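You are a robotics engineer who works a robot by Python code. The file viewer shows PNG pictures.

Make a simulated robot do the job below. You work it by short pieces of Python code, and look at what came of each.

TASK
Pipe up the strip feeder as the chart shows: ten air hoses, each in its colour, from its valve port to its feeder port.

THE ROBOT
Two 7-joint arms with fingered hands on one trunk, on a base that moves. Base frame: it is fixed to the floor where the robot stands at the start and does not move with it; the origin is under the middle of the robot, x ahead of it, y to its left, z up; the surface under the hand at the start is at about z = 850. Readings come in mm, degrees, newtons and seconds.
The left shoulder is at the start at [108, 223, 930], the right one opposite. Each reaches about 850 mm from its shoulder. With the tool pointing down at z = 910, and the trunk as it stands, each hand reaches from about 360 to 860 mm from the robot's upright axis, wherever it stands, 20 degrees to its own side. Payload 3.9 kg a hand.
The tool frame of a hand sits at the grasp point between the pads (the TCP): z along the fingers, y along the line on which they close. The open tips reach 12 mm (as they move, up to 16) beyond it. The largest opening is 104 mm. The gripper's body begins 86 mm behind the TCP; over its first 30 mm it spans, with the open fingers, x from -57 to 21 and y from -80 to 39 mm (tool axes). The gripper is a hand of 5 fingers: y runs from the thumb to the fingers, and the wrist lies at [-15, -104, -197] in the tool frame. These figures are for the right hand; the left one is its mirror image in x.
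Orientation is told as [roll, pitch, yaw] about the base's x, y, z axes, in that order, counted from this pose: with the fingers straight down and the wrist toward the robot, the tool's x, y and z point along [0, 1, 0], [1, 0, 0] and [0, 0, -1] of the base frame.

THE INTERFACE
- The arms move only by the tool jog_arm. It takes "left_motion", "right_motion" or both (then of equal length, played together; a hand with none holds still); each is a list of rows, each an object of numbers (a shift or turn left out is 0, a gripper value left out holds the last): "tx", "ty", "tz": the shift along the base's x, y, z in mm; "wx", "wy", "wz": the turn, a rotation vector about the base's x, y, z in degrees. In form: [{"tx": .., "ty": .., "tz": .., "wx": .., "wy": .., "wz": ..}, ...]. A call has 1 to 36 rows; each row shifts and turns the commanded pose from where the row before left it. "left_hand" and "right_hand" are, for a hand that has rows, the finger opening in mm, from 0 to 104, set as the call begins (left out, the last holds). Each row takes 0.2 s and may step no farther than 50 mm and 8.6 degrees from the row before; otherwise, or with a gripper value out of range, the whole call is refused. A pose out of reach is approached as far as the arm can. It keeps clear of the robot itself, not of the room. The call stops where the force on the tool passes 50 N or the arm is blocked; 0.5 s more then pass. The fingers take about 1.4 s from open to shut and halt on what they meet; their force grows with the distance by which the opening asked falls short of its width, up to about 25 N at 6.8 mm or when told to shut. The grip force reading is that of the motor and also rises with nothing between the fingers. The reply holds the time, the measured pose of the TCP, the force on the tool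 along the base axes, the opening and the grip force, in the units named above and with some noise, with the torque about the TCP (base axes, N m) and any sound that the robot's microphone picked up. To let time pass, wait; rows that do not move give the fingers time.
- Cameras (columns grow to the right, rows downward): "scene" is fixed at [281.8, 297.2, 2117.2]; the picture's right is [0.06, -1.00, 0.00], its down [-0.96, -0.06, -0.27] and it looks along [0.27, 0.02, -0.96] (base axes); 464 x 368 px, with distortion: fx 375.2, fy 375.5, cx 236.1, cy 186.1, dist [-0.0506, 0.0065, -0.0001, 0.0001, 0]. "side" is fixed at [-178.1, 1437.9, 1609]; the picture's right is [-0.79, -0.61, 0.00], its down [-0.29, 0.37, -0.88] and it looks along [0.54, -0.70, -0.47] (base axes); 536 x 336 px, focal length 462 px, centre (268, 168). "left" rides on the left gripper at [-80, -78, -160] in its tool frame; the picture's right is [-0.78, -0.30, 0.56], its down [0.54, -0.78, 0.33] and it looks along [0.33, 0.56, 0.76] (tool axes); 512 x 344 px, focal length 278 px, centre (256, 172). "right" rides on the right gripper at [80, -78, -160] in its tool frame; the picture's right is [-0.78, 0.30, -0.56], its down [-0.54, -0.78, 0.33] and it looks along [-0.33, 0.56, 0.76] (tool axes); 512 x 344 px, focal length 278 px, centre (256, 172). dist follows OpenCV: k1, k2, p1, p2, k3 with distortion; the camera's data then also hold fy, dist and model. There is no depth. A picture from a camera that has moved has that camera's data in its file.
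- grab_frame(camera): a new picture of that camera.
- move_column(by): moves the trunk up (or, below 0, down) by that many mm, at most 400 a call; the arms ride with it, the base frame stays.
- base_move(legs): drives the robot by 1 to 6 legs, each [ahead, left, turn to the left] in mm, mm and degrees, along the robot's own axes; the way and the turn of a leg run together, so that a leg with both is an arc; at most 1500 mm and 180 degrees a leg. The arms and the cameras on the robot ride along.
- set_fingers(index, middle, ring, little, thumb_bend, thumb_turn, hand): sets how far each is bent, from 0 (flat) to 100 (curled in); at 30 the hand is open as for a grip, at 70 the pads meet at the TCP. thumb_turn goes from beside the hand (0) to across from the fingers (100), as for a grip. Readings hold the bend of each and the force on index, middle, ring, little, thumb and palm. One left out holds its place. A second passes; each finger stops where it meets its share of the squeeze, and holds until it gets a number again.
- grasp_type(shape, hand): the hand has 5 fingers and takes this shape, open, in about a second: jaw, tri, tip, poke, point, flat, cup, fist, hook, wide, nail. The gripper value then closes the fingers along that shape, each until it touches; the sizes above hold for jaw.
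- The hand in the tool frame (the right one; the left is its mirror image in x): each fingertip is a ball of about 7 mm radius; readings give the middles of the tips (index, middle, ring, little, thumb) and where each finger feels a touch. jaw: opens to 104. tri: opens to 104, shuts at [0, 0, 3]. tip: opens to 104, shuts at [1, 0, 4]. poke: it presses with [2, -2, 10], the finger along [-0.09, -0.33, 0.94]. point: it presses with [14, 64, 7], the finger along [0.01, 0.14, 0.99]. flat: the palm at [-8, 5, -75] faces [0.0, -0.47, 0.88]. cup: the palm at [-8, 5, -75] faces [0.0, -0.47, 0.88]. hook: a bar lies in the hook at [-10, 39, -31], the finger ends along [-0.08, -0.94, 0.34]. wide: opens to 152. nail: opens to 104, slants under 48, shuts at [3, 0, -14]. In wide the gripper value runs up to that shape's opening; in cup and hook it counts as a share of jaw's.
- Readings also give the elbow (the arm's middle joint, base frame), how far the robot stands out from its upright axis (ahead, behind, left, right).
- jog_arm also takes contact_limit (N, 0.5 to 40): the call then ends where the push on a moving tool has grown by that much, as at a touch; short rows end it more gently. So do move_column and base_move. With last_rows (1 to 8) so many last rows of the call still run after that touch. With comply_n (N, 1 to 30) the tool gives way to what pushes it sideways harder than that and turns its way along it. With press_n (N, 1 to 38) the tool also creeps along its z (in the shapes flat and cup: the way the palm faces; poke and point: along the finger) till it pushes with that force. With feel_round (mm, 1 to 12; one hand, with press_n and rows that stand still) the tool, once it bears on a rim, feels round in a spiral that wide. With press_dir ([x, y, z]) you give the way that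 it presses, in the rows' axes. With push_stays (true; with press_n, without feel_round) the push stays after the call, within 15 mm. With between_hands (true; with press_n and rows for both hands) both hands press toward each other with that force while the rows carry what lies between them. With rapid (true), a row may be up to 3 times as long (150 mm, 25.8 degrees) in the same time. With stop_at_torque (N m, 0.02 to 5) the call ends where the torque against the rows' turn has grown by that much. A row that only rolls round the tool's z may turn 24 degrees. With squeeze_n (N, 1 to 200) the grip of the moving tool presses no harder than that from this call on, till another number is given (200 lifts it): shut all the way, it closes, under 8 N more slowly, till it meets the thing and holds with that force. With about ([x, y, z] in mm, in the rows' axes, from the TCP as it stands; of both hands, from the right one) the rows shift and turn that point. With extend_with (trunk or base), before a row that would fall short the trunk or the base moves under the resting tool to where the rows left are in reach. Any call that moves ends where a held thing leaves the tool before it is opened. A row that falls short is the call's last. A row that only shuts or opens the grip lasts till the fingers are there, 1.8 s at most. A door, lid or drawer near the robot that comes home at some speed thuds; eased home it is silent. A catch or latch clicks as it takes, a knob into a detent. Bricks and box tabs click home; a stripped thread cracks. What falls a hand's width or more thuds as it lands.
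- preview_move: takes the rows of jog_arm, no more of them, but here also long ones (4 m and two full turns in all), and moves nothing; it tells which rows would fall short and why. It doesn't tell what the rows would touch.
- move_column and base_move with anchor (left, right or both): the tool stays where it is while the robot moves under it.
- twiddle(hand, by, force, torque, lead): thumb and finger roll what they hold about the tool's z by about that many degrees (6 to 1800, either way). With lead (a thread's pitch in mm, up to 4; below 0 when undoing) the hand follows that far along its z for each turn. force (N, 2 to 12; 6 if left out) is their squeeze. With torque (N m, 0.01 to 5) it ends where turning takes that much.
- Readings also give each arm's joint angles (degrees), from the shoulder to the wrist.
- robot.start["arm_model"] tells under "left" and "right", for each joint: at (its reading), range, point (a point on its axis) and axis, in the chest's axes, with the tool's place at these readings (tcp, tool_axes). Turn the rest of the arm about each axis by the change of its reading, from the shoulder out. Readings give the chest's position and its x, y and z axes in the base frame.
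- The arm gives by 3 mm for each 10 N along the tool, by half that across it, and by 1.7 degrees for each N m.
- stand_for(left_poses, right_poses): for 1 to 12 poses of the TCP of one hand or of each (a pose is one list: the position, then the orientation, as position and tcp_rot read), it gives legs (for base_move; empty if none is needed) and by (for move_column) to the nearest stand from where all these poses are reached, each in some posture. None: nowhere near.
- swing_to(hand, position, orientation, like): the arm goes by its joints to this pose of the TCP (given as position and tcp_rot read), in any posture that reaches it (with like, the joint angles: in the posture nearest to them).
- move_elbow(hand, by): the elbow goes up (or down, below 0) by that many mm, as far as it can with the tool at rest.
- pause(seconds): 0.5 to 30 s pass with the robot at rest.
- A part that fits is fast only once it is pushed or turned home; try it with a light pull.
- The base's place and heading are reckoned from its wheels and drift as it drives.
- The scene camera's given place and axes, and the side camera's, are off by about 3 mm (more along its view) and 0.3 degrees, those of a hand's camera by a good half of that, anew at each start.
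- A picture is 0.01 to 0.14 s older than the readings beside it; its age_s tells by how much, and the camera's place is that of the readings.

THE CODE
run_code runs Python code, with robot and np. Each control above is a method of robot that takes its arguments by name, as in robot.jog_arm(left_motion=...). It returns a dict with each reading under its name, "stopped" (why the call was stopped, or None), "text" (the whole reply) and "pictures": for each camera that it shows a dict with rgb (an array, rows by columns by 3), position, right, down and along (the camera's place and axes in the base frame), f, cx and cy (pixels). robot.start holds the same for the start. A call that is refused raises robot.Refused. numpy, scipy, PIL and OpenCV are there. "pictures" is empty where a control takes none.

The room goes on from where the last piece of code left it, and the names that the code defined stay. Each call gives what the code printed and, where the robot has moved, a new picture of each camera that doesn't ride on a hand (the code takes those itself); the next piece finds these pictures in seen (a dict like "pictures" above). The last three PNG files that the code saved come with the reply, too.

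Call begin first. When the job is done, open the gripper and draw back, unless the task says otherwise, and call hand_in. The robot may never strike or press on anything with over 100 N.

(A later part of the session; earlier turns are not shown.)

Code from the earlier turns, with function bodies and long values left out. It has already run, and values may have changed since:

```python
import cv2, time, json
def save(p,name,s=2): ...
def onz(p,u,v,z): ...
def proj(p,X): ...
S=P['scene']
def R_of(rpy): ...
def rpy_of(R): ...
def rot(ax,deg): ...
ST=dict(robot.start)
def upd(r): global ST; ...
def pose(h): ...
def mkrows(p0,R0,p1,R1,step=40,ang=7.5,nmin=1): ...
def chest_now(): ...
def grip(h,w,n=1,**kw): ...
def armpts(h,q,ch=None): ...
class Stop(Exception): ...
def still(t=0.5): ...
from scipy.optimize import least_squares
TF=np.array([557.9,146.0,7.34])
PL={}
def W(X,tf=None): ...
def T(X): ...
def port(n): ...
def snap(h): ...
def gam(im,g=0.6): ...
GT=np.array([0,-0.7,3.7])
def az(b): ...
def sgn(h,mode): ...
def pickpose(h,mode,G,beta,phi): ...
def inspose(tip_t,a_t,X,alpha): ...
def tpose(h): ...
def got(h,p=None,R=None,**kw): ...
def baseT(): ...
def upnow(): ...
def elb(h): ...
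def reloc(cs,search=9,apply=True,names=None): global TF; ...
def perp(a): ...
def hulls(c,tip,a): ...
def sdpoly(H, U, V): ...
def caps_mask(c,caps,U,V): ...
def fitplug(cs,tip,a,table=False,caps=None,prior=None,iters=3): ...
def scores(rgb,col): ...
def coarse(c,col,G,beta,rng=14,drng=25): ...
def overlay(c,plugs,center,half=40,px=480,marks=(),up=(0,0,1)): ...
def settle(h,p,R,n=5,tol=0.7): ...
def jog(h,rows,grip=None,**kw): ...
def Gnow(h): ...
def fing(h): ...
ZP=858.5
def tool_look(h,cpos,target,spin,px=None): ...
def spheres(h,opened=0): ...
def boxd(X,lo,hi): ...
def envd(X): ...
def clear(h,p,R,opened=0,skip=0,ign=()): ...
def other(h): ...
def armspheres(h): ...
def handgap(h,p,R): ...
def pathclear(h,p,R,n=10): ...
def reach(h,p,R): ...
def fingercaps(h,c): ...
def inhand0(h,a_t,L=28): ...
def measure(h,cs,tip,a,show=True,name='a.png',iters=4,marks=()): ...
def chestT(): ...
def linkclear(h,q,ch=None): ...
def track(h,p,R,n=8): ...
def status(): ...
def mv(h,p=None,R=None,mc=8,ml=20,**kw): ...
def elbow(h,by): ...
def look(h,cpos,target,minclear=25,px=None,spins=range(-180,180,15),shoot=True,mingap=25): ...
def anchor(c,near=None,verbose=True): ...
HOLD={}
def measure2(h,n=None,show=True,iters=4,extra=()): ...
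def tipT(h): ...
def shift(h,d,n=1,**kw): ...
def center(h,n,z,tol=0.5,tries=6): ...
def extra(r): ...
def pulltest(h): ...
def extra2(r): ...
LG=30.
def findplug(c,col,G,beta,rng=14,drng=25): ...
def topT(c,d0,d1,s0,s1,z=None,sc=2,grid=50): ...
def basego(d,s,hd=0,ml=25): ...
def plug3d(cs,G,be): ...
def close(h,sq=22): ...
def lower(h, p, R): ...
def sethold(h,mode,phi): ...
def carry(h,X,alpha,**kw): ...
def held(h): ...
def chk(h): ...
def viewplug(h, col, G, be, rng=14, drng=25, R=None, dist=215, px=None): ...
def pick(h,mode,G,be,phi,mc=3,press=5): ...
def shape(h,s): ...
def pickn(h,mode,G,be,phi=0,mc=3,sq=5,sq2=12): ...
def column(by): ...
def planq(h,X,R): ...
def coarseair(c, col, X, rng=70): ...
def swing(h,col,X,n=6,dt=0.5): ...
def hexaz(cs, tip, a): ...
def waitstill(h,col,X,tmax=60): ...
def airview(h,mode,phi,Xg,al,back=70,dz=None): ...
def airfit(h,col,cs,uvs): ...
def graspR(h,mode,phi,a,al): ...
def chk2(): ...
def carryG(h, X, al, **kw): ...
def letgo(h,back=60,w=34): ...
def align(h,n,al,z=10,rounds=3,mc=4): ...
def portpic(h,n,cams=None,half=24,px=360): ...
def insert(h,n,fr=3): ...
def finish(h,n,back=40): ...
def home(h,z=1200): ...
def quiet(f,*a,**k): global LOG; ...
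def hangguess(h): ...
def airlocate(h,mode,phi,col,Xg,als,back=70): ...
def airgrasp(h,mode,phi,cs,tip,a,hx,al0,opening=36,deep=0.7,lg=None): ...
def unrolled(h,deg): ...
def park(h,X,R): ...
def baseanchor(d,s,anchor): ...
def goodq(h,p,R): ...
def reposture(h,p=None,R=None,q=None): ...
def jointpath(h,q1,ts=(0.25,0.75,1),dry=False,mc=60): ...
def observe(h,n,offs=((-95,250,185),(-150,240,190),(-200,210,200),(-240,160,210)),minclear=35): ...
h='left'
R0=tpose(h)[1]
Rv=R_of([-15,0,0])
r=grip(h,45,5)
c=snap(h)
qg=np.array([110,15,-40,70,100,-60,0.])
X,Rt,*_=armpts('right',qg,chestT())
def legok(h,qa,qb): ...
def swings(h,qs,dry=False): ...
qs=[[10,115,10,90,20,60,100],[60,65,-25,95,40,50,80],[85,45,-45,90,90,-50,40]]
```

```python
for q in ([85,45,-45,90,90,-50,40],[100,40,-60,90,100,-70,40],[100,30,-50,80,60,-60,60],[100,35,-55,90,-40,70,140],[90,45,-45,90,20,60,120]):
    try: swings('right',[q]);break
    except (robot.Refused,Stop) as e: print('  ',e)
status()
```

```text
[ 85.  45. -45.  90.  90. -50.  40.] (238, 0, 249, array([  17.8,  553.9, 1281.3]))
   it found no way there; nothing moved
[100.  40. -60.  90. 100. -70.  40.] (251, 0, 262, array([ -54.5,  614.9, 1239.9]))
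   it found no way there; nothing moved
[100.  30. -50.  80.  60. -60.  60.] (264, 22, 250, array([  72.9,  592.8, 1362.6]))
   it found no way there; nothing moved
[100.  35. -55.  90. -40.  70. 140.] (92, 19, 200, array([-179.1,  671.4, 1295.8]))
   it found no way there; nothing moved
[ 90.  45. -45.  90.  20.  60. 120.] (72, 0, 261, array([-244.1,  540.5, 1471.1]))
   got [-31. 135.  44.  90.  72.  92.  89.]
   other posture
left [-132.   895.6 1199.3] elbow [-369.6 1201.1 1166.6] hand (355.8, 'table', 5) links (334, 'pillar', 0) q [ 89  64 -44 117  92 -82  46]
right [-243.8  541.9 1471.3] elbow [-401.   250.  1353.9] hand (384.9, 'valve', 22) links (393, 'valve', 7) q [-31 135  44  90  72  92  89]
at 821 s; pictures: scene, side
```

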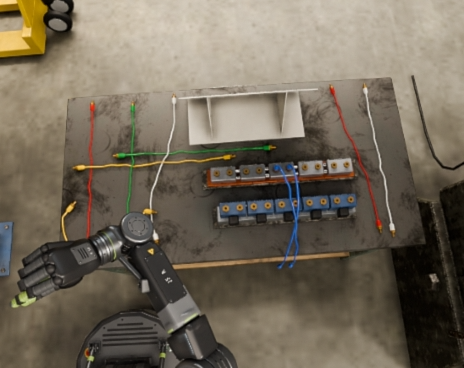

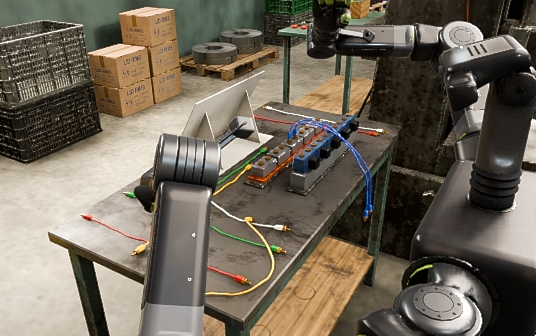

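```python
try: swings('right',[[5,118,0,90,29,63,93]])
except (robot.Refused,Stop) as e: print('  ',e)
for i in range(3):
    elbow('right',-110);print(ST['right_joint angles'])
status()
```

```text
[  5. 118.   0.  90.  29.  63.  93.] (18, 0, 340, array([-142.5,  361.8, 1311.1]))
   got [  6. 118.   0.  90.  28.  63.  94.]
elbow right [-507.4  152.5 1210.5] None
[-25.7, 98.4, 53.3, 89.6, -5.5, 58.7, 119.0]
elbow right [-499.2  150.7 1192.9] None
[-45.6, 97.2, 76.8, 89.4, -10.6, 59.3, 123.2]
elbow right [-497.6  151.  1191.2] None
[-47.3, 97.4, 79.8, 89.1, -11.4, 59.6, 124.4]
left [-131.5  894.4 1199.2] elbow [-361.1 1201.2 1162.1] hand (355.3, 'table', 5) links (332, 'pillar', 0) q [ 91  63 -44 116  92 -83  46]
right [-141.9  360.9 1311.6] elbow [-497.6  151.  1191.2] hand (362.3, 'valve', 5) links (370, 'sol', 7) q [-47  97  80  89 -11  60 124]
at 827 s; pictures: scene, side
```

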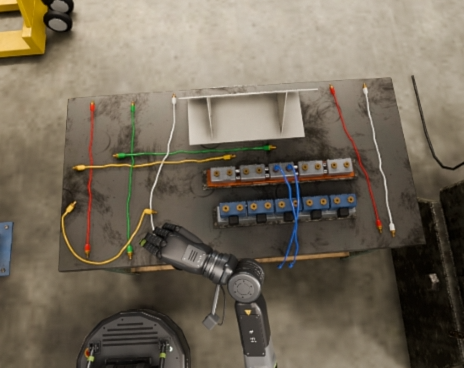

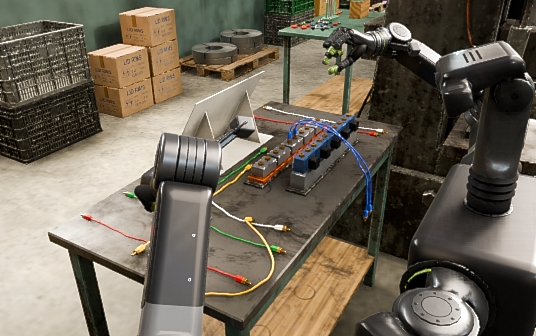

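```python
for q in ([20,55,20,90,-10,60,124],[0,50,30,90,-20,60,124],[50,45,-10,90,-30,60,130],[30,30,0,100,-40,60,130],[60,30,-20,90,-40,50,130]):
    try: swings('right',[q]);break
    except robot.Refused as e: print('  ',e)
    except Stop as e: print('  ',e);break
status()
```

```text
[ 20.  55.  20.  90. -10.  60. 124.] (58, 1, 192, array([-157.4,  294.6, 1254.6]))
   it found no way there; nothing moved
[  0.  50.  30.  90. -20.  60. 124.] (80, 0, 172, array([-149.9,  261.9, 1123.1]))
   it found no way there; nothing moved
[ 50.  45. -10.  90. -30.  60. 130.] (126, 34, 179, array([ -95.7,  470.8, 1252. ]))
   it found no way there; nothing moved
[ 30.  30.   0. 100. -40.  60. 130.] (173, 32, 119, array([-118.8,  523.6, 1152.9]))
   it found no way there; nothing moved
[ 60.  30. -20.  90. -40.  50. 130.] (154, 90, 144, array([ -68.1,  596.4, 1282.6]))
   it found no way there; nothing moved
left [-131.5  894.4 1199.2] elbow [-361.1 1201.2 1162.1] hand (355.3, 'table', 5) links (332, 'pillar', 0) q [ 91  63 -44 116  92 -83  46]
right [-141.9  360.9 1311.6] elbow [-497.6  151.  1191.2] hand (362.3, 'valve', 5) links (370, 'sol', 7) q [-47  97  80  89 -11  60 124]
at 827 s; pictures: scene, side
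```

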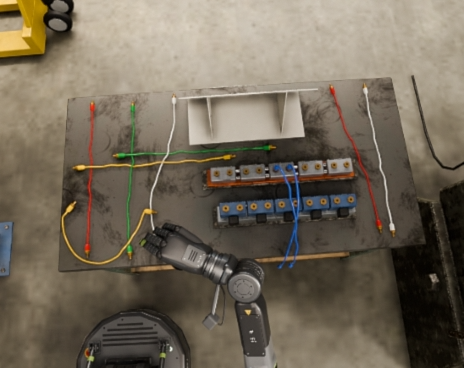

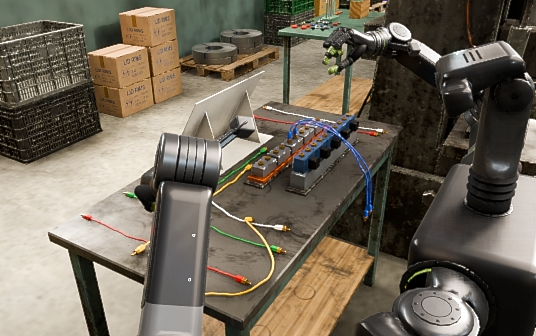

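```python
def qjog(h,q1,n=None,mc=80):
    q0=np.array(ST[h+'_joint angles']);q1=np.array(q1,float);o=legok(h,q0,q1)
    if o[2]<mc: print(o);raise Stop('clearance')
    n=n or max(4,int(np.abs(q1-q0).sum()/5));n=min(n,36);ch=chest_now();Ps=[armpts(h,q0+(q1-q0)*t,ch)[:2] for t in np.linspace(0,1,n+1)];rows=[]
    for (pa,Ra),(pb,Rb) in zip(Ps,Ps[1:]): rows+=mkrows(pa,Ra,pb,Rb,48,8.4)
    for i in range(0,len(rows),36):
        r=jog(h,rows[i:i+36])
        if r['stopped']: print(r['stopped']);break
    print('qjog',np.round(q1),'->',np.round(ST[h+'_joint angles']))
q=np.array(ST['right_joint angles']);q[1]=65;qjog('right',q,8);status()
```

```text
qjog [-47.  65.  80.  89. -11.  60. 124.] -> [-46.  65.  79.  90. -12.  59. 125.]
left [-134.   893.5 1199.7] elbow [-361.1 1201.2 1162.1] hand (355.5, 'table', 5) links (333, 'pillar', 0) q [ 91  63 -44 116  92 -83  46]
right [-236.5  162.6 1233.8] elbow [-635.5  167.7 1072.1] hand (312.3, 'sol', 5) links (389, 'table', 7) q [-46  65  79  90 -12  59 125]
at 830 s; pictures: scene, side
```

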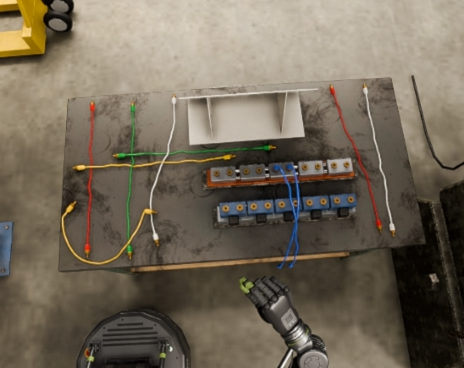

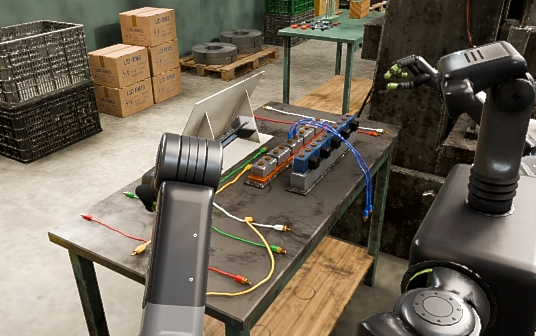

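```python
qjog('right',[20,50,30,90,-12,59,125]);
q=np.array(ST['right_joint angles']);q[:4]=[80,45,-30,90];qjog('right',q)
q=np.array(ST['right_joint angles']);q[5]=-45;qjog('right',q,16)
qjog('right',[95,48,-50,95,95,-75,45]);status()
```

```text
qjog [ 20.  50.  30.  90. -12.  59. 125.] -> [-6. 73. 24. 90. 30. 64. 94.]
qjog [ 80.  45. -30.  90.  30.  64.  94.] -> [ 78.  43. -25.  90.  25.  62.  97.]
qjog [ 78.  43. -25.  90.  25. -45.  97.] -> [ 76.  41. -22.  90.  25. -45.  94.]
qjog [ 95.  48. -50.  95.  95. -75.  45.] -> [ 87.  43. -37.  95.  88. -82.  46.]
left [-132.1  894.1 1198.2] elbow [-363.6 1201.9 1164.9] hand (354.3, 'table', 5) links (333, 'pillar', 0) q [ 90  63 -44 117  92 -82  46]
right [ -56.4  547.5 1245.9] elbow [-293.6  256.8 1150.6] hand (377.8, 'chart', 14) links (247, 'sol', 0) q [ 87  43 -37  95  88 -82  46]
at 855 s; pictures: scene, side
```

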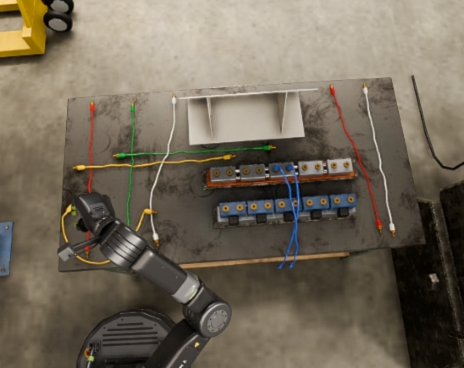

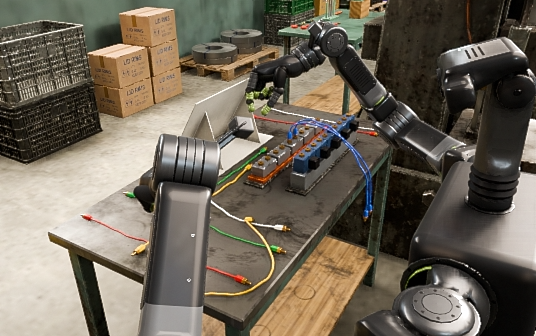

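```python
def sceneT(u,v,z=None): return T(onz(S,u,v,ZP if z is None else z))+[0,-3,0]
h='right';shape(h,'nail');grip(h,27,1);G=sceneT(147,211);print(G)
mv(h,[G[0]+10,G[1]-70,1020],R_of([0,0,0]));still();c=snap(h);save(topT(c,G[0]-100,G[0]+100,G[1]-100,G[1]+150,sc=2),'a.png',1)
```

```text
[ 38.3 471.3 858.5]
at 862 s; pictures: scene, side, a.png
```

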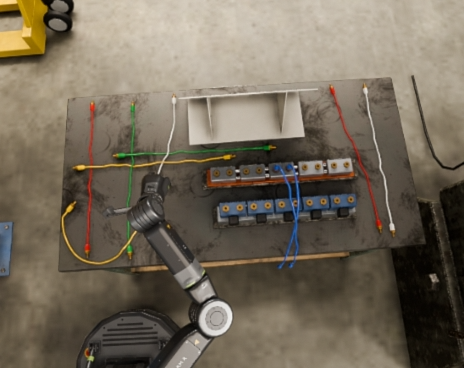

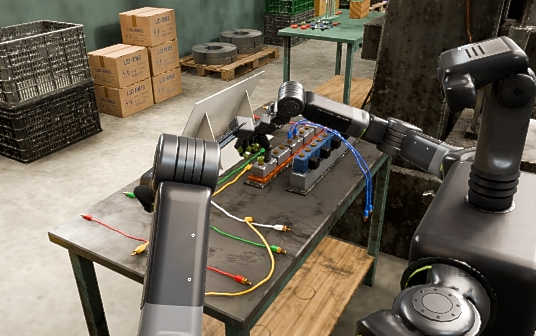

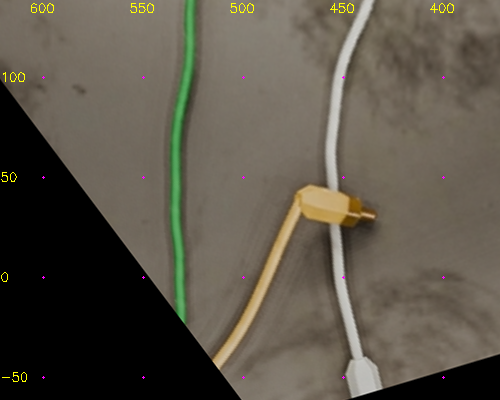

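```python
X=np.array([36,460,862.])
mv(h,[75,425,930],R_of([25,0,10]));still();ca=snap(h)
mv(h,[100,690,930],R_of([0,0,40]));still();cb=snap(h)
save(np.hstack([overlay(c,[],W(X),half=60,px=420)['ov'],overlay(ca,[],W(X),half=60,px=420)['ov'],topT(cb,-40,170,630,840,sc=2)]),'a.png',1)
```

```text
at 866 s; pictures: scene, side, a.png
```

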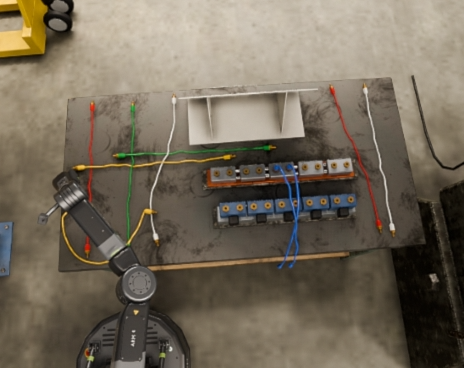

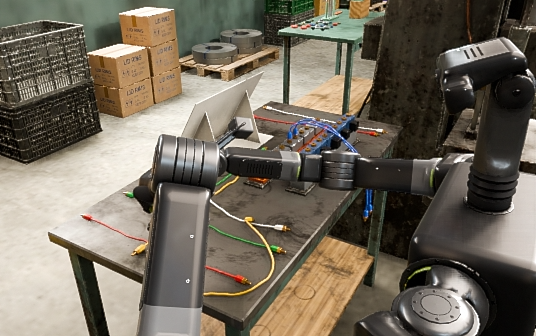

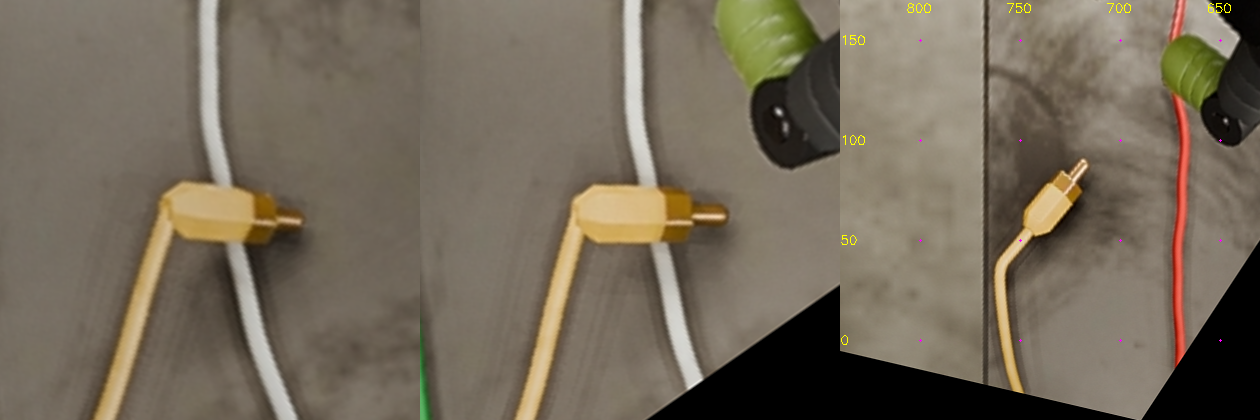

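```python
G,be,im=findplug(cb,'yellow',[67,737],-38)
ok=quiet(pickn,h,'b',G,be,0);print(ok);fing(h)
if not ok: print(LOG);raise Stop('pick')
R0=tpose(h)[1]
planq(h,[60,730,960],R0);chk(h)
Rn=pickpose(h,'b',[0,0,0],-90,0)[1]
planq(h,[30,660,1130],Rn);chk(h)
R1=rot('x',-30)@rot('y',-50)@Rn
planq(h,[10,560,1370],R1);chk(h);still(1);planq(h,[-20,530,1420],R1);planq(h,[-20,530,1500],R1);chk(h);status()
```

```text
yellow G [ 66.  736.2 858.5] beta -39.4
True
  w 9.8 gf 11.3 ff [10.5, 0.0, 0.0, 0.0, 10.3, 0.0] tips [3.7, 10.3, -15.2] [3.0, -14.4, -14.9] G [ 62.4 734.4 883. ] F [-0.1, 0.0, -0.7]
left [-130.4  896.  1198.9] elbow [-364.  1202.8 1163.5] hand (355.6, 'table', 5) links (331, 'pillar', 0) q [ 90  63 -44 116  92 -82  46]
right [  -7.5  524.3 1493.9] elbow [-295.6  332.2 1324.5] hand (404.5, 'chart', 0) links (390, 'valve', 0) q [125  27 -60  83  43 -82  15]
at 888 s; pictures: scene, side
```

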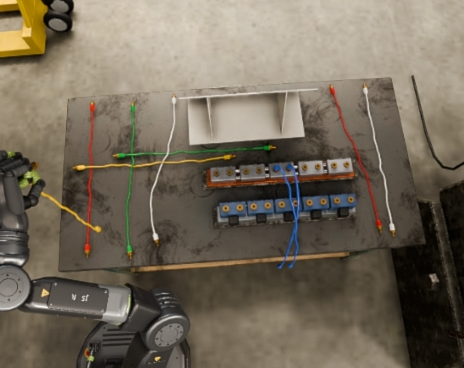

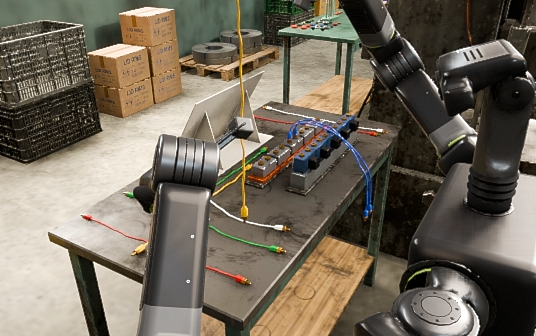

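```python
Xg=hangguess('right');print(Xg);grip('left',36,1)
cs,tip,a,hx,ims=airlocate('left','b',52,'yellow',Xg,(-100,-55));save(np.hstack(ims+[overlay(cs[0],[],tip+[0,0,50],half=90,px=330)['ov']]),'a.png',1);status()
```

```text
[-19.8 564.2 983.8]
  air G [-11.7 553.2 981.3] axis [0.0, -0.02, -1.0] tri [0.6, 0.6] hex 18 (2.3)
left [-57.  618.8 958.8] elbow [-247.7  953.   994.4] hand (96.7, 'table', 0) links (167, 'table', 3) q [  63   10  -68  108   12 -100  121]
right [  -8.8  520.1 1493.8] elbow [-295.4  333.2 1321.9] hand (405.7, 'chart', 0) links (387, 'valve', 0) q [126  27 -59  82  43 -83  15]
at 931 s; pictures: scene, side, a.png
```

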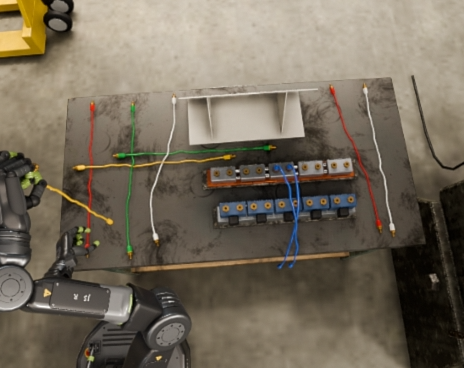

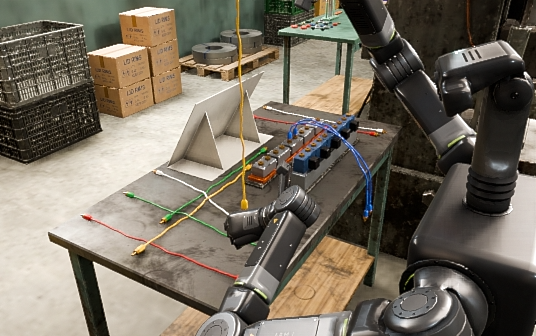

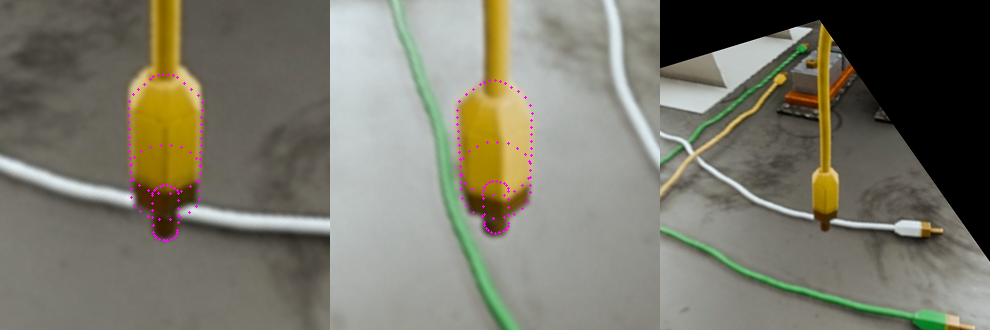

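```python
def squeeze(h,n):
    jog(h,[{}]*3,grip=0,squeeze_n=n)
def gap(h):
    f=np.array(ST[h+'_fingertips']);return round(float(np.linalg.norm(f[0]-f[4])),1)
def airgrasp(h,mode,phi,cs,tip,a,hx,al0,opening=36,deep=-0.3,lg=None,sq=13):
    lg=lg or LG
    aT=rot('z',-TF[2])@a;Gh=T(tip-lg*a)
    al=al0+((hx+90-al0+30)%60-30)
    R=graspR(h,mode,phi,aT,al);p=Gh+az(al)*deep-R@GT
    mv(h,p-az(al)*55,R,grip=opening);got(h,p-az(al)*14,R,step=12);settle(h,p-az(al)*14,R,n=2,tol=1.5);still()
    c=snap(h);g0=tip-LG*a;a0=a.copy();vd=g0-c['position'];vd/=np.linalg.norm(vd)
    tip,a=fitplug([c],tip,a,iters=3,caps=[fingercaps(h,c)],prior=lambda t,an:np.r_[(t-LG*an-g0)/3,np.ones(30)*((t-LG*an-g0)@vd)/0.3,np.tile((an-a0)/0.01,10)])
    ims=[overlay(c,[(tip,a)],tip-22*a,half=36,px=330)['ov']];dG=T(tip-lg*a)-Gh;print('  al %.0f correction'%al,dG)
    if mode=='b':
        vT=rot('z',-TF[2])@vd;dG=0.7*(dG-vT*dG[2]/vT[2])
    if np.linalg.norm(dG)<6: p=p+dG
    got(h,p,R,step=6);settle(h,p,R,n=5,tol=0.8)
    quiet(close,h,sq);squeeze(h,sq);fing(h);ok=held(h) and ST[h+'_gripper_force']>6
    if ok: sethold(h,mode,phi)
    c=snap(h);ims.append(overlay(c,[HOLD[h] and (pose(h)[0]+pose(h)[1]@HOLD[h][0],pose(h)[1]@HOLD[h][1])] if ok else [],W(Gnow(h)),half=36,px=330)['ov'])
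    return ok,ims
ok,ims=airgrasp('left','b',55,cs,tip,a,hx,-85);print(ok,gap('left'));save(np.hstack(ims),'a.png',1)
```

```text
al -72 correction [-2.8 -0.4 -1.3]
  w 11.0 gf 13.2 ff [11.7, 0.0, 0.0, 0.0, 11.6, 0.0] tips [-2.6, 13.0, 3.7] [-1.6, -9.7, 3.8] G [-10.8 555.  983.3] F [0.7, 0.3, 0.3]
True 22.7
at 942 s; pictures: scene, side, a.png
```

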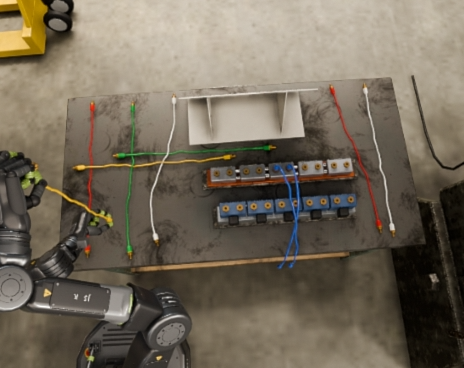

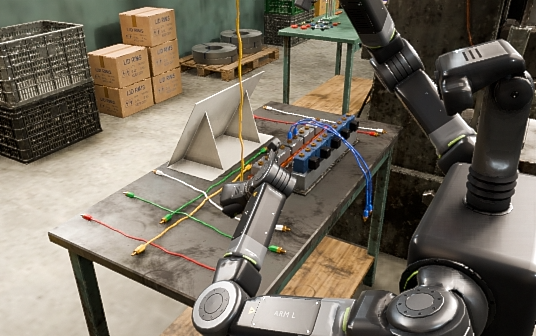

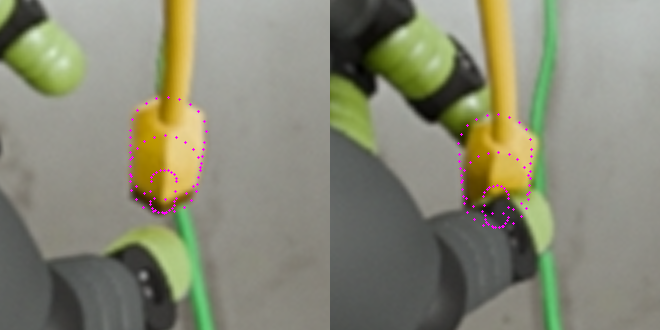

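```python
def chk(h):
    if not held(h): fing(h);raise Stop('plug lost')
def gaps(): print('  gaps',gap('left'),ST['left_gripper_force'],gap('right'),ST['right_gripper_force'])
def setup(u):
    for i in range(2):
        if abs(upnow()-u)>25: column(u-upnow())
def drape_left(n,sp):
    # left hand: feeder plug (mode b); right hand: nail grip, little-finger side toward the pin
    b=baseT();s=PL[n][1]
    carryG('left',[b[0]+590,b[1]+30,1160],-88,step=25);chk2()
    carryG('right',[b[0]+460,b[1]-170,1330],55,step=25,ang=6);chk2()
    carryG('right',[b[0]+440,b[1]-150,1180],65,step=25);chk2();gaps()
    basego(-590,s+60,0);chk2();setup(170);chk2()
    carryG('right',[-235,sp-30,1080],70,step=25);chk2()
    carryG('left',[120,s+10,1050],-88,step=25);chk2()
    carryG('right',[-232,sp+5,880],75,step=20);chk2()
    carryG('left',[135,s,990],-88,step=15);chk2();gaps()
drape_left('G',95);status()
```

```text
gaps 22.9 12.6 22.8 12.0
base [-583.   150.5   -1. ] up 202.0
right hand would fall short: row 1, 2, 3 (row 1: joint 4 at its end (1 is at the shoulder); short by 30.0 mm and 1.0 degrees; the last pose is in reach with the trunk moved by 100.0 mm; with extend_with the robot looks for a place from which the rows are in reach)
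right fingertips at the last pose, as now bent (base frame): [[327.0, 176.0, 1079.0], [306.0, 134.0, 1068.0], [303.0, 129.0, 1051.0], [300.0, 124.0, 1039.0], [305.0, 180.0, 1079.0]]
Traceback (most recent call last):
  File "code64", line 5, in carry
    p,R=inspose(*HOLD[h],X,alpha);return mv(h,p,R,**kw)
                                         ~~^^^^^^^^^^^^
  File "code50", line 25, in mv
    r=got(h,p,R,**kw);lk=linkclear(h,ST[h+'_joint angles'])
  File "code37", line 19, in got
    def got(h,p=None,R=None,**kw): return go(h,None if p is None else W(p),None if R is None else RW(R),**kw)
                                          ~~^^^^^^^^^^^^^^^^^^^^^^^^^^^^^^^^^^^^^^^^^^^^^^^^^^^^^^^^^^^^^^^^^
  File "code28", line 7, in go
    if not t.startswith('every row'): print(t); raise Stop('unreachable')
                                                ^^^^^^^^^^^^^^^^^^^^^^^^^
Stop: unreachable
at 958 s; pictures: scene, side
```

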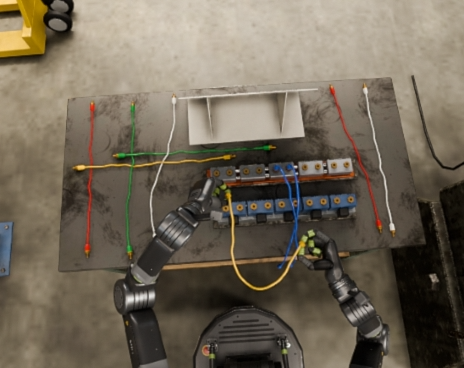

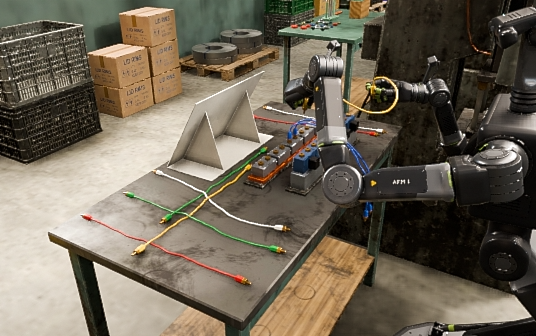

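```python
def drape_left2(n,sp):
    s=PL[n][1]
    carryG('left',[100,s+30,1130],-88,step=25);chk2()
    carryG('right',[-210,sp-25,1060],88,step=25);chk2()
    carryG('left',[120,s+10,1050],-88,step=25);chk2()
    carryG('right',[-235,sp+5,880],72,step=20);chk2()
    carryG('left',[135,s,990],-88,step=15);chk2();gaps()
drape_left2('G',95);status()
```

```text
gaps 22.7 13.9 22.8 12.8
left [132.3  81.4 992. ] elbow [-226.9  345.4 1054.1] hand (54.1, 'plugF', 0) links (104, 'valve', 5) q [ 79  -2 -39  46  43 -62  45]
right [-228.4  114.2  878.4] elbow [-652.2 -185.8  836.2] hand (58.9, 'table', 10) links (223, 'table', 7) q [-17  22 -22 128  41 -12  60]
at 968 s; pictures: scene, side
```

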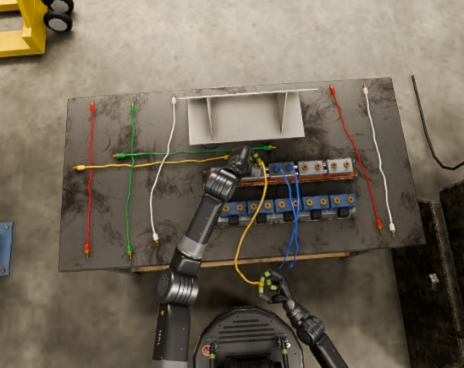

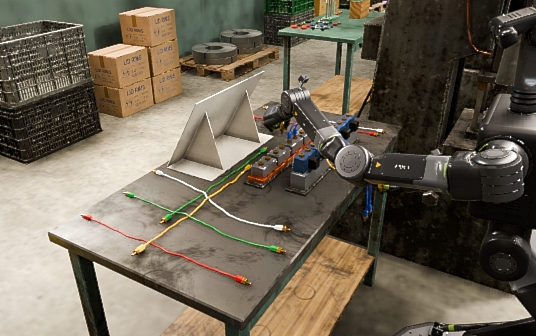

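```python
QHOME=[90,45,-40,100,90,-75,45]
def Rb(h,al): return inspose(GT,np.array([sgn(h,'b'),0,0.]),[0,0,0],al)[1]
def park_right(sp):
    park('right',[-198,sp+5,775],Rb('right',72));chk('left')
    mv('right',[-245,sp-70,900],Rb('right',78));mv('right',[-200,sp-110,1120],Rb('right',85));chk('left')
    shape('right','tip');grip('right',14,1);qjog('right',QHOME,mc=50);gaps()
park_right(95);status()
```

```text
parked None [-197.8   99.5  774. ]
qjog [ 90.  45. -40. 100.  90. -75.  45.] -> [-11. 147.  21. 100.  15.  29. 160.]
  gaps 23.4 12.9 29.5 0.1
left [132.9  82.5 993. ] elbow [-230.   349.1 1057.2] hand (55.7, 'plugF', 0) links (104, 'valve', 5) q [ 79  -2 -41  46  44 -61  46]
right [ -86.    18.3 1224.3] elbow [-468.4 -247.  1389.4] hand (250.8, 'valve', 0) links (253, 'wheel', 0) q [-11 147  21 100  15  29 160]
at 991 s; pictures: scene, side
```

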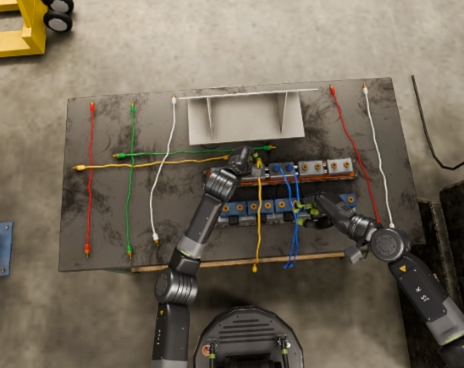

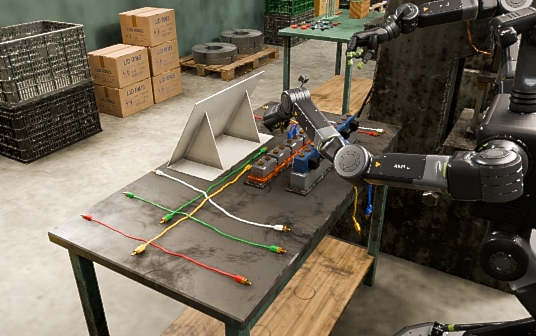

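```python
baseanchor(-510,140,'left');chk('left')
mv('right',[-20,-90,1180],R_of([40,-25,55]))
observe('left','G');gaps()
quiet(align,'left','G',-88);print('\n'.join(l for l in LOG.split('\n') if 'anchor' not in l))
```

```text
base [-514.8  141.8   -1. ] up 170.0
look right spin -105 tcp [ 150.1  -15.7 1062.8] (99.2, 'plugE', 0) 90 elbow [-225.4 -254.2 1224.9] (186, 'valve', 7)
reloc G J K shift [1.0, 1.33, -0.1] max err 0.9 med 0.4
tip [ 0.2 -1.7 46. ] tilt d 4.3 s -8.9 | phi 63.9 L 29.3 off [ 3.6 -0.3 -1.7] gf 13.0
  gaps 23.4 13.0 29.5 0.1
  seated clearance (29.0, 'feeder', 12)
tip [-3.9  0.1 11.9] tilt d -4.0 s 2.4 | phi 61.0 L 27.3 off [ 2.5 -1.2 -1.3] gf 13.1
tip [1.1 1.  9.4] tilt d -0.7 s -0.4 | phi 61.6 L 27.8 off [ 3.1 -1.9 -1.7] gf 12.7
at 1009 s; pictures: scene, side, a.png
```

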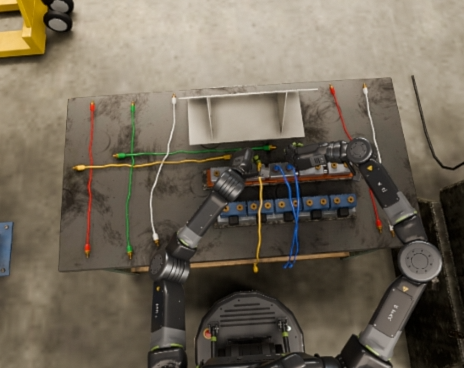

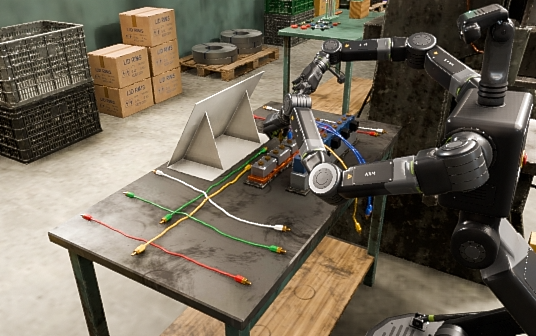

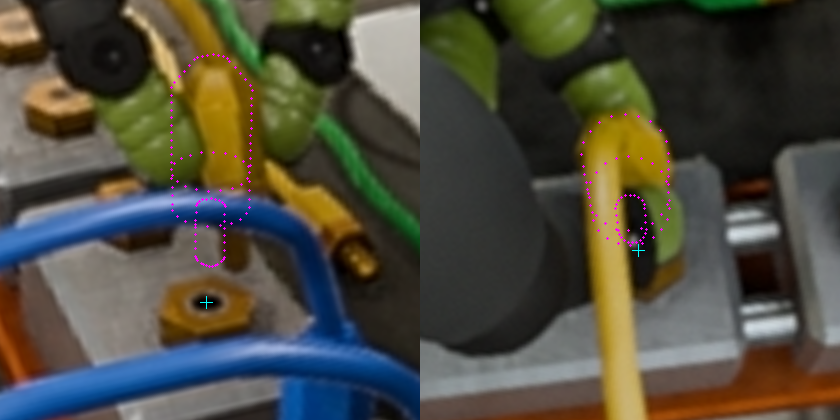

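```python
VIEWS=[]
def showplug(h,n=None,half=36,px=600,model=True,cams=None):
    global VIEWS
    p,R=pose(h);tip=p+R@HOLD[h][0];a=R@HOLD[h][1];VIEWS=[];ims=[]
    for k in (cams or [other(h),h]):
        c=anchor(snap(k),verbose=False);v=overlay(c,[],tip-15*a,half=half,px=px,marks=[port(n)] if n else []);im=gam(v['ov'],0.8).copy()
        if model:
            for X in (tip,tip-44.6*a): cv2.circle(im,tuple(int(round(z)) for z in proj(v,X)[0]),3,(255,0,255),-1)
        for t in range(0,px,50):
            cv2.line(im,(t,0),(t,6),(255,255,0),1);cv2.line(im,(0,t),(6,t),(255,255,0),1)
        VIEWS.append(v);ims.append(im)
    save(np.hstack(ims),'a.png',1)
def manual(h,pts,n=None):
    # pts: list of (distance from tip along the axis, u, v) in the side-by-side picture
    p,R=pose(h);tip0=p+R@HOLD[h][0];a0=R@HOLD[h][1];u,v=perp(a0);f=np.array(ST[h+'_fingertips']);g=p+R@((f[0]+f[4])/2);px=VIEWS[0]['rgb'].shape[1]
    def un(x):
        a=a0+x[3]*u/40+x[4]*v/40;return tip0+x[:3],a/np.linalg.norm(a)
    def res(x):
        t,a=un(x);r=[]
        for L,U,V in pts:
            k=int(U//px);r+=list((proj(VIEWS[k],t-L*a)[0]-[U-k*px,V])/4)
        w=t-g;return np.r_[r,(w-(w@a)*a)/1.5,((w@a)-LG)/3]
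    s=least_squares(res,np.zeros(5));t,a=un(s.x);tt=R.T@(t-p);at=R.T@a;HOLD[h]=(tt,at);gt=(f[0]+f[4])/2;L=(tt-gt)@at;aT=rot('z',-TF[2])@a
    print('tip',T(t)-(PL[n] if n else 0),'tilt d %.1f s %.1f'%(np.degrees(aT[0]),np.degrees(aT[1])),'| phi %.1f L %.1f off'%(np.degrees(np.arcsin(at[2])),L),tt-L*at-gt,'res',np.round(s.fun[:-4]*4).tolist())
showplug('left','G')
```

```text
at 1012 s; pictures: a.png
```

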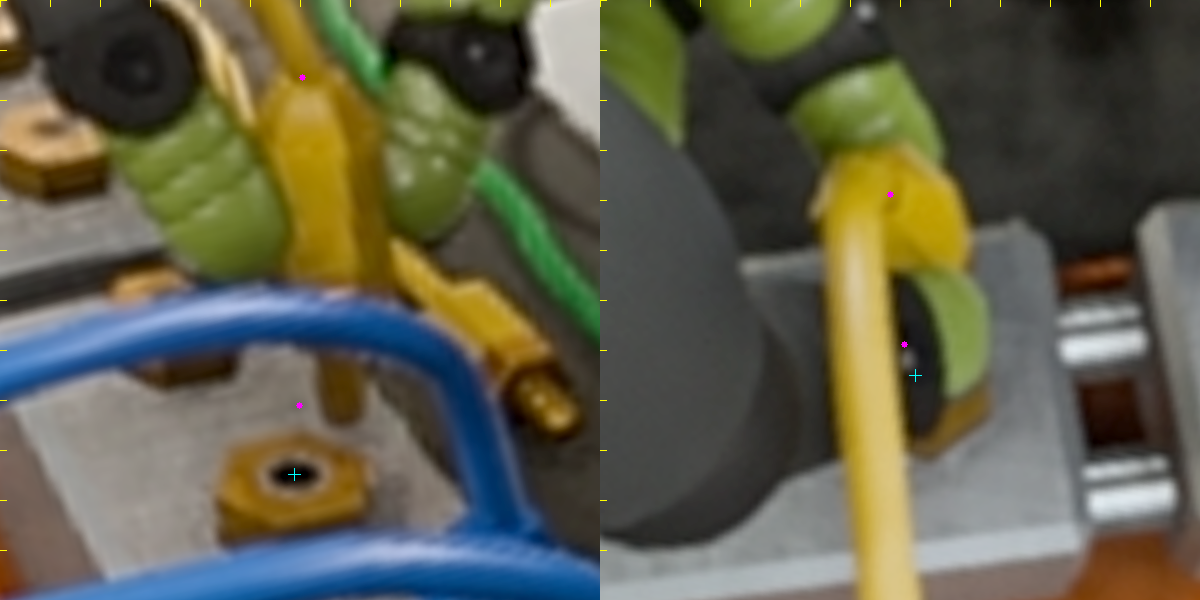

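```python
manual('left',[(0,343,414),(44.6,305,80),(44.6,872,185)],'G')
def place(h,n,al,z=8,mc=4):
    p,R=inspose(*HOLD[h],PL[n]+[0,0,z],al);mv(h,p,R,step=12,ang=4,mc=mc);center(h,n,z,tol=0.8,tries=3);chk(h);still()
place('left','G',-88);showplug('left','G')
```

```text
tip [ 5.6 -2.5  8.9] tilt d 3.4 s -6.9 | phi 68.1 L 28.2 off [ 2.8  0.5 -1.2] res [0.0, 2.0, 3.0, -3.0, 2.0, 3.0]
  centred [ 0.1 -0.3  6.7] 2
at 1017 s; pictures: scene, side, a.png
```

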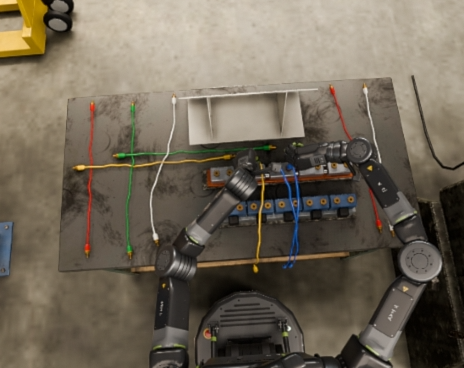

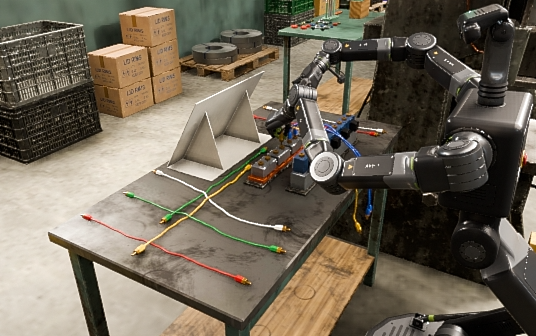

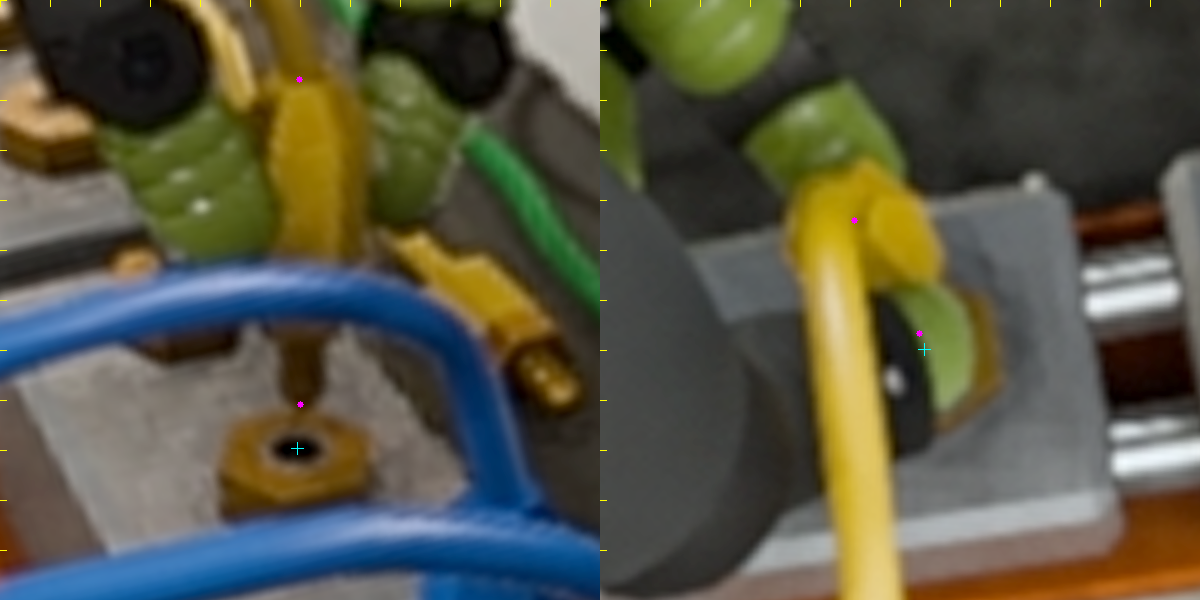

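```python
manual('left',[(0,302,399),(44.6,302,78),(44.6,842,212)],'G')
squeeze('left',18);print(insert('left','G'))
```

```text
tip [0.7 0.  6.9] tilt d -0.4 s -0.6 | phi 68.5 L 28.2 off [ 3.3  1.3 -1.4] res [0.0, 2.0, 2.0, -3.0, 3.0, 2.0]
  centred [-0.   0.7  2.5] 3
  touch [0.5 0.6 0.6]
  >> the left tool went since the first touch: [2.0, 0.2, -14.9] | stopped in row 4 (left hand): it sank and bears again, or is held from two sides; the commanded pose is now the measured one
  felt [  2.    0.7 -17.2]
  press 17 [  0.5  -1.2 -20.8] [-3.6, 1.2, 15.3]
  press 21 [  0.2  -1.3 -21.1] [-4.7, 0.3, 20.9]
  w 9.8 gf 18.3 ff [19.1, 0.0, 0.1, 0.0, 38.5, 0.0] tips [-9.3, 7.0, 1.6] [10.9, 1.0, -3.9] G [136.4  77.2 926.9] F [-4.7, 0.3, 20.9]
False
at 1031 s; pictures: scene, side, a.png
```

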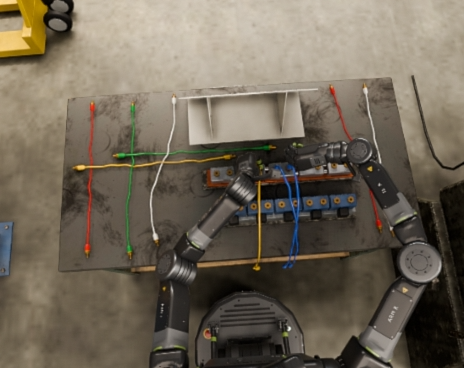

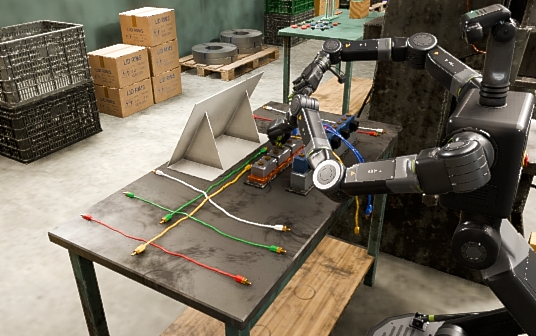

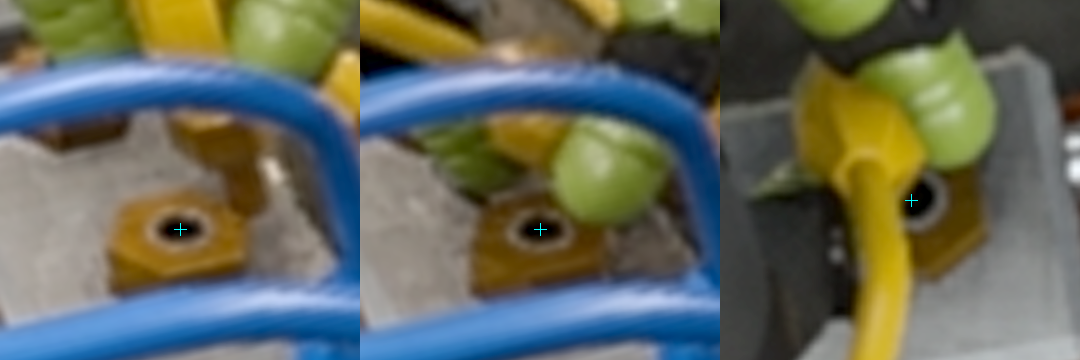

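```python
shift('left',[0,0,6],3);fing('left');shift('left',[0,0,8],4);fing('left')
cr=snap('right');cl=snap('left');g=W(Gnow('left'))
save(gam(np.hstack([overlay(cr,[],g+[0,0,5],half=55,px=600)['ov'],overlay(cl,[],g,half=55,px=600)['ov']]),0.8),'a.png',1)
```

```text
w 9.8 gf 17.8 ff [18.4, 0.0, 0.0, 0.0, 30.6, 0.0] tips [-9.3, 7.0, 1.6] [10.9, 1.0, -3.9] G [137.2  77.  926.9] F [-2.2, -1.4, 13.4]
  w 9.7 gf 17.8 ff [17.9, 0.1, 0.0, 0.0, 19.2, 0.0] tips [-9.3, 7.0, 1.6] [12.4, 1.5, -2.1] G [137.5  77.8 926. ] F [0.0, -0.1, 2.2]
at 1032 s; pictures: scene, side, a.png
```

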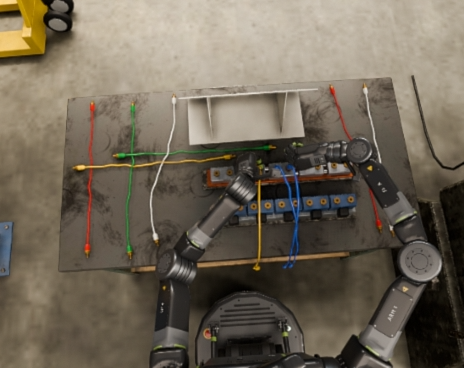

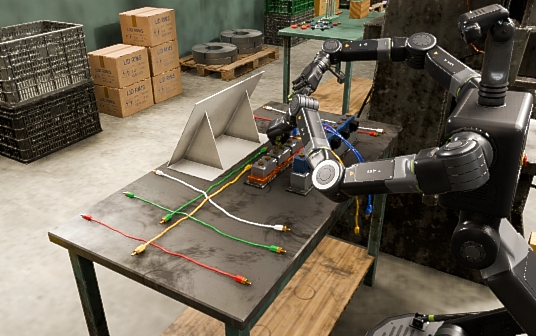

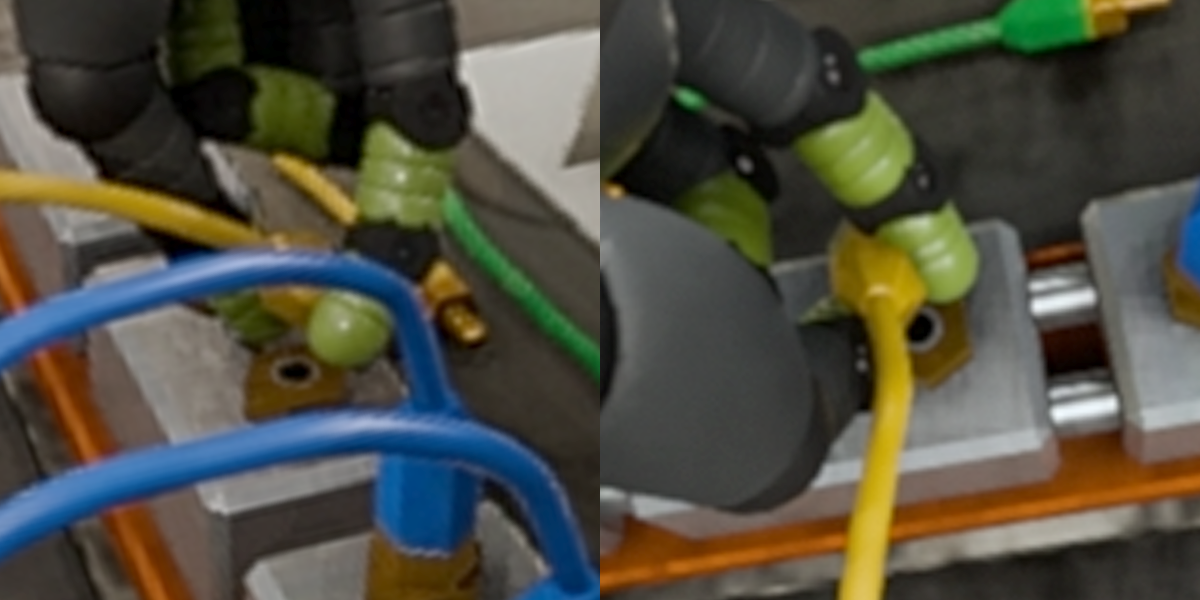

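```python
shift('left',[0,0,40],8);fing('left')
mv('right',[-20,-100,1220],R_of([40,-25,55]))
h='left';R0=R_of([-30,0,0])
for X in ([150,110,1080],[160,170,1180],[150,260,1290],[90,340,1370]):
    mv(h,X,R0,step=15);print(ST[h+'_finger forces'],ST[h+'_force'],ST['stopped'])
```

```text
w 9.1 gf 18.5 ff [16.4, 0.1, 0.0, 0.1, 17.6, 0.0] tips [-8.7, 7.0, 1.9] [12.4, 0.3, -2.1] G [136.   76.9 966.1] F [-0.9, -0.1, -0.3]
[4.4, 0.2, 0.0, 0.0, 0.6, 0.1] [0.3, -0.3, -1.5] None
[4.2, 0.3, 0.0, 0.0, 0.7, 0.0] [-0.5, 0.4, 0.1] None
[5.3, 1.0, 0.0, 0.0, 1.0, 0.1] [-0.4, -0.8, -0.6] None
[5.3, 1.2, 0.0, 0.1, 0.9, 0.0] [0.2, 0.5, -0.9] None
at 1048 s; pictures: scene, side
```

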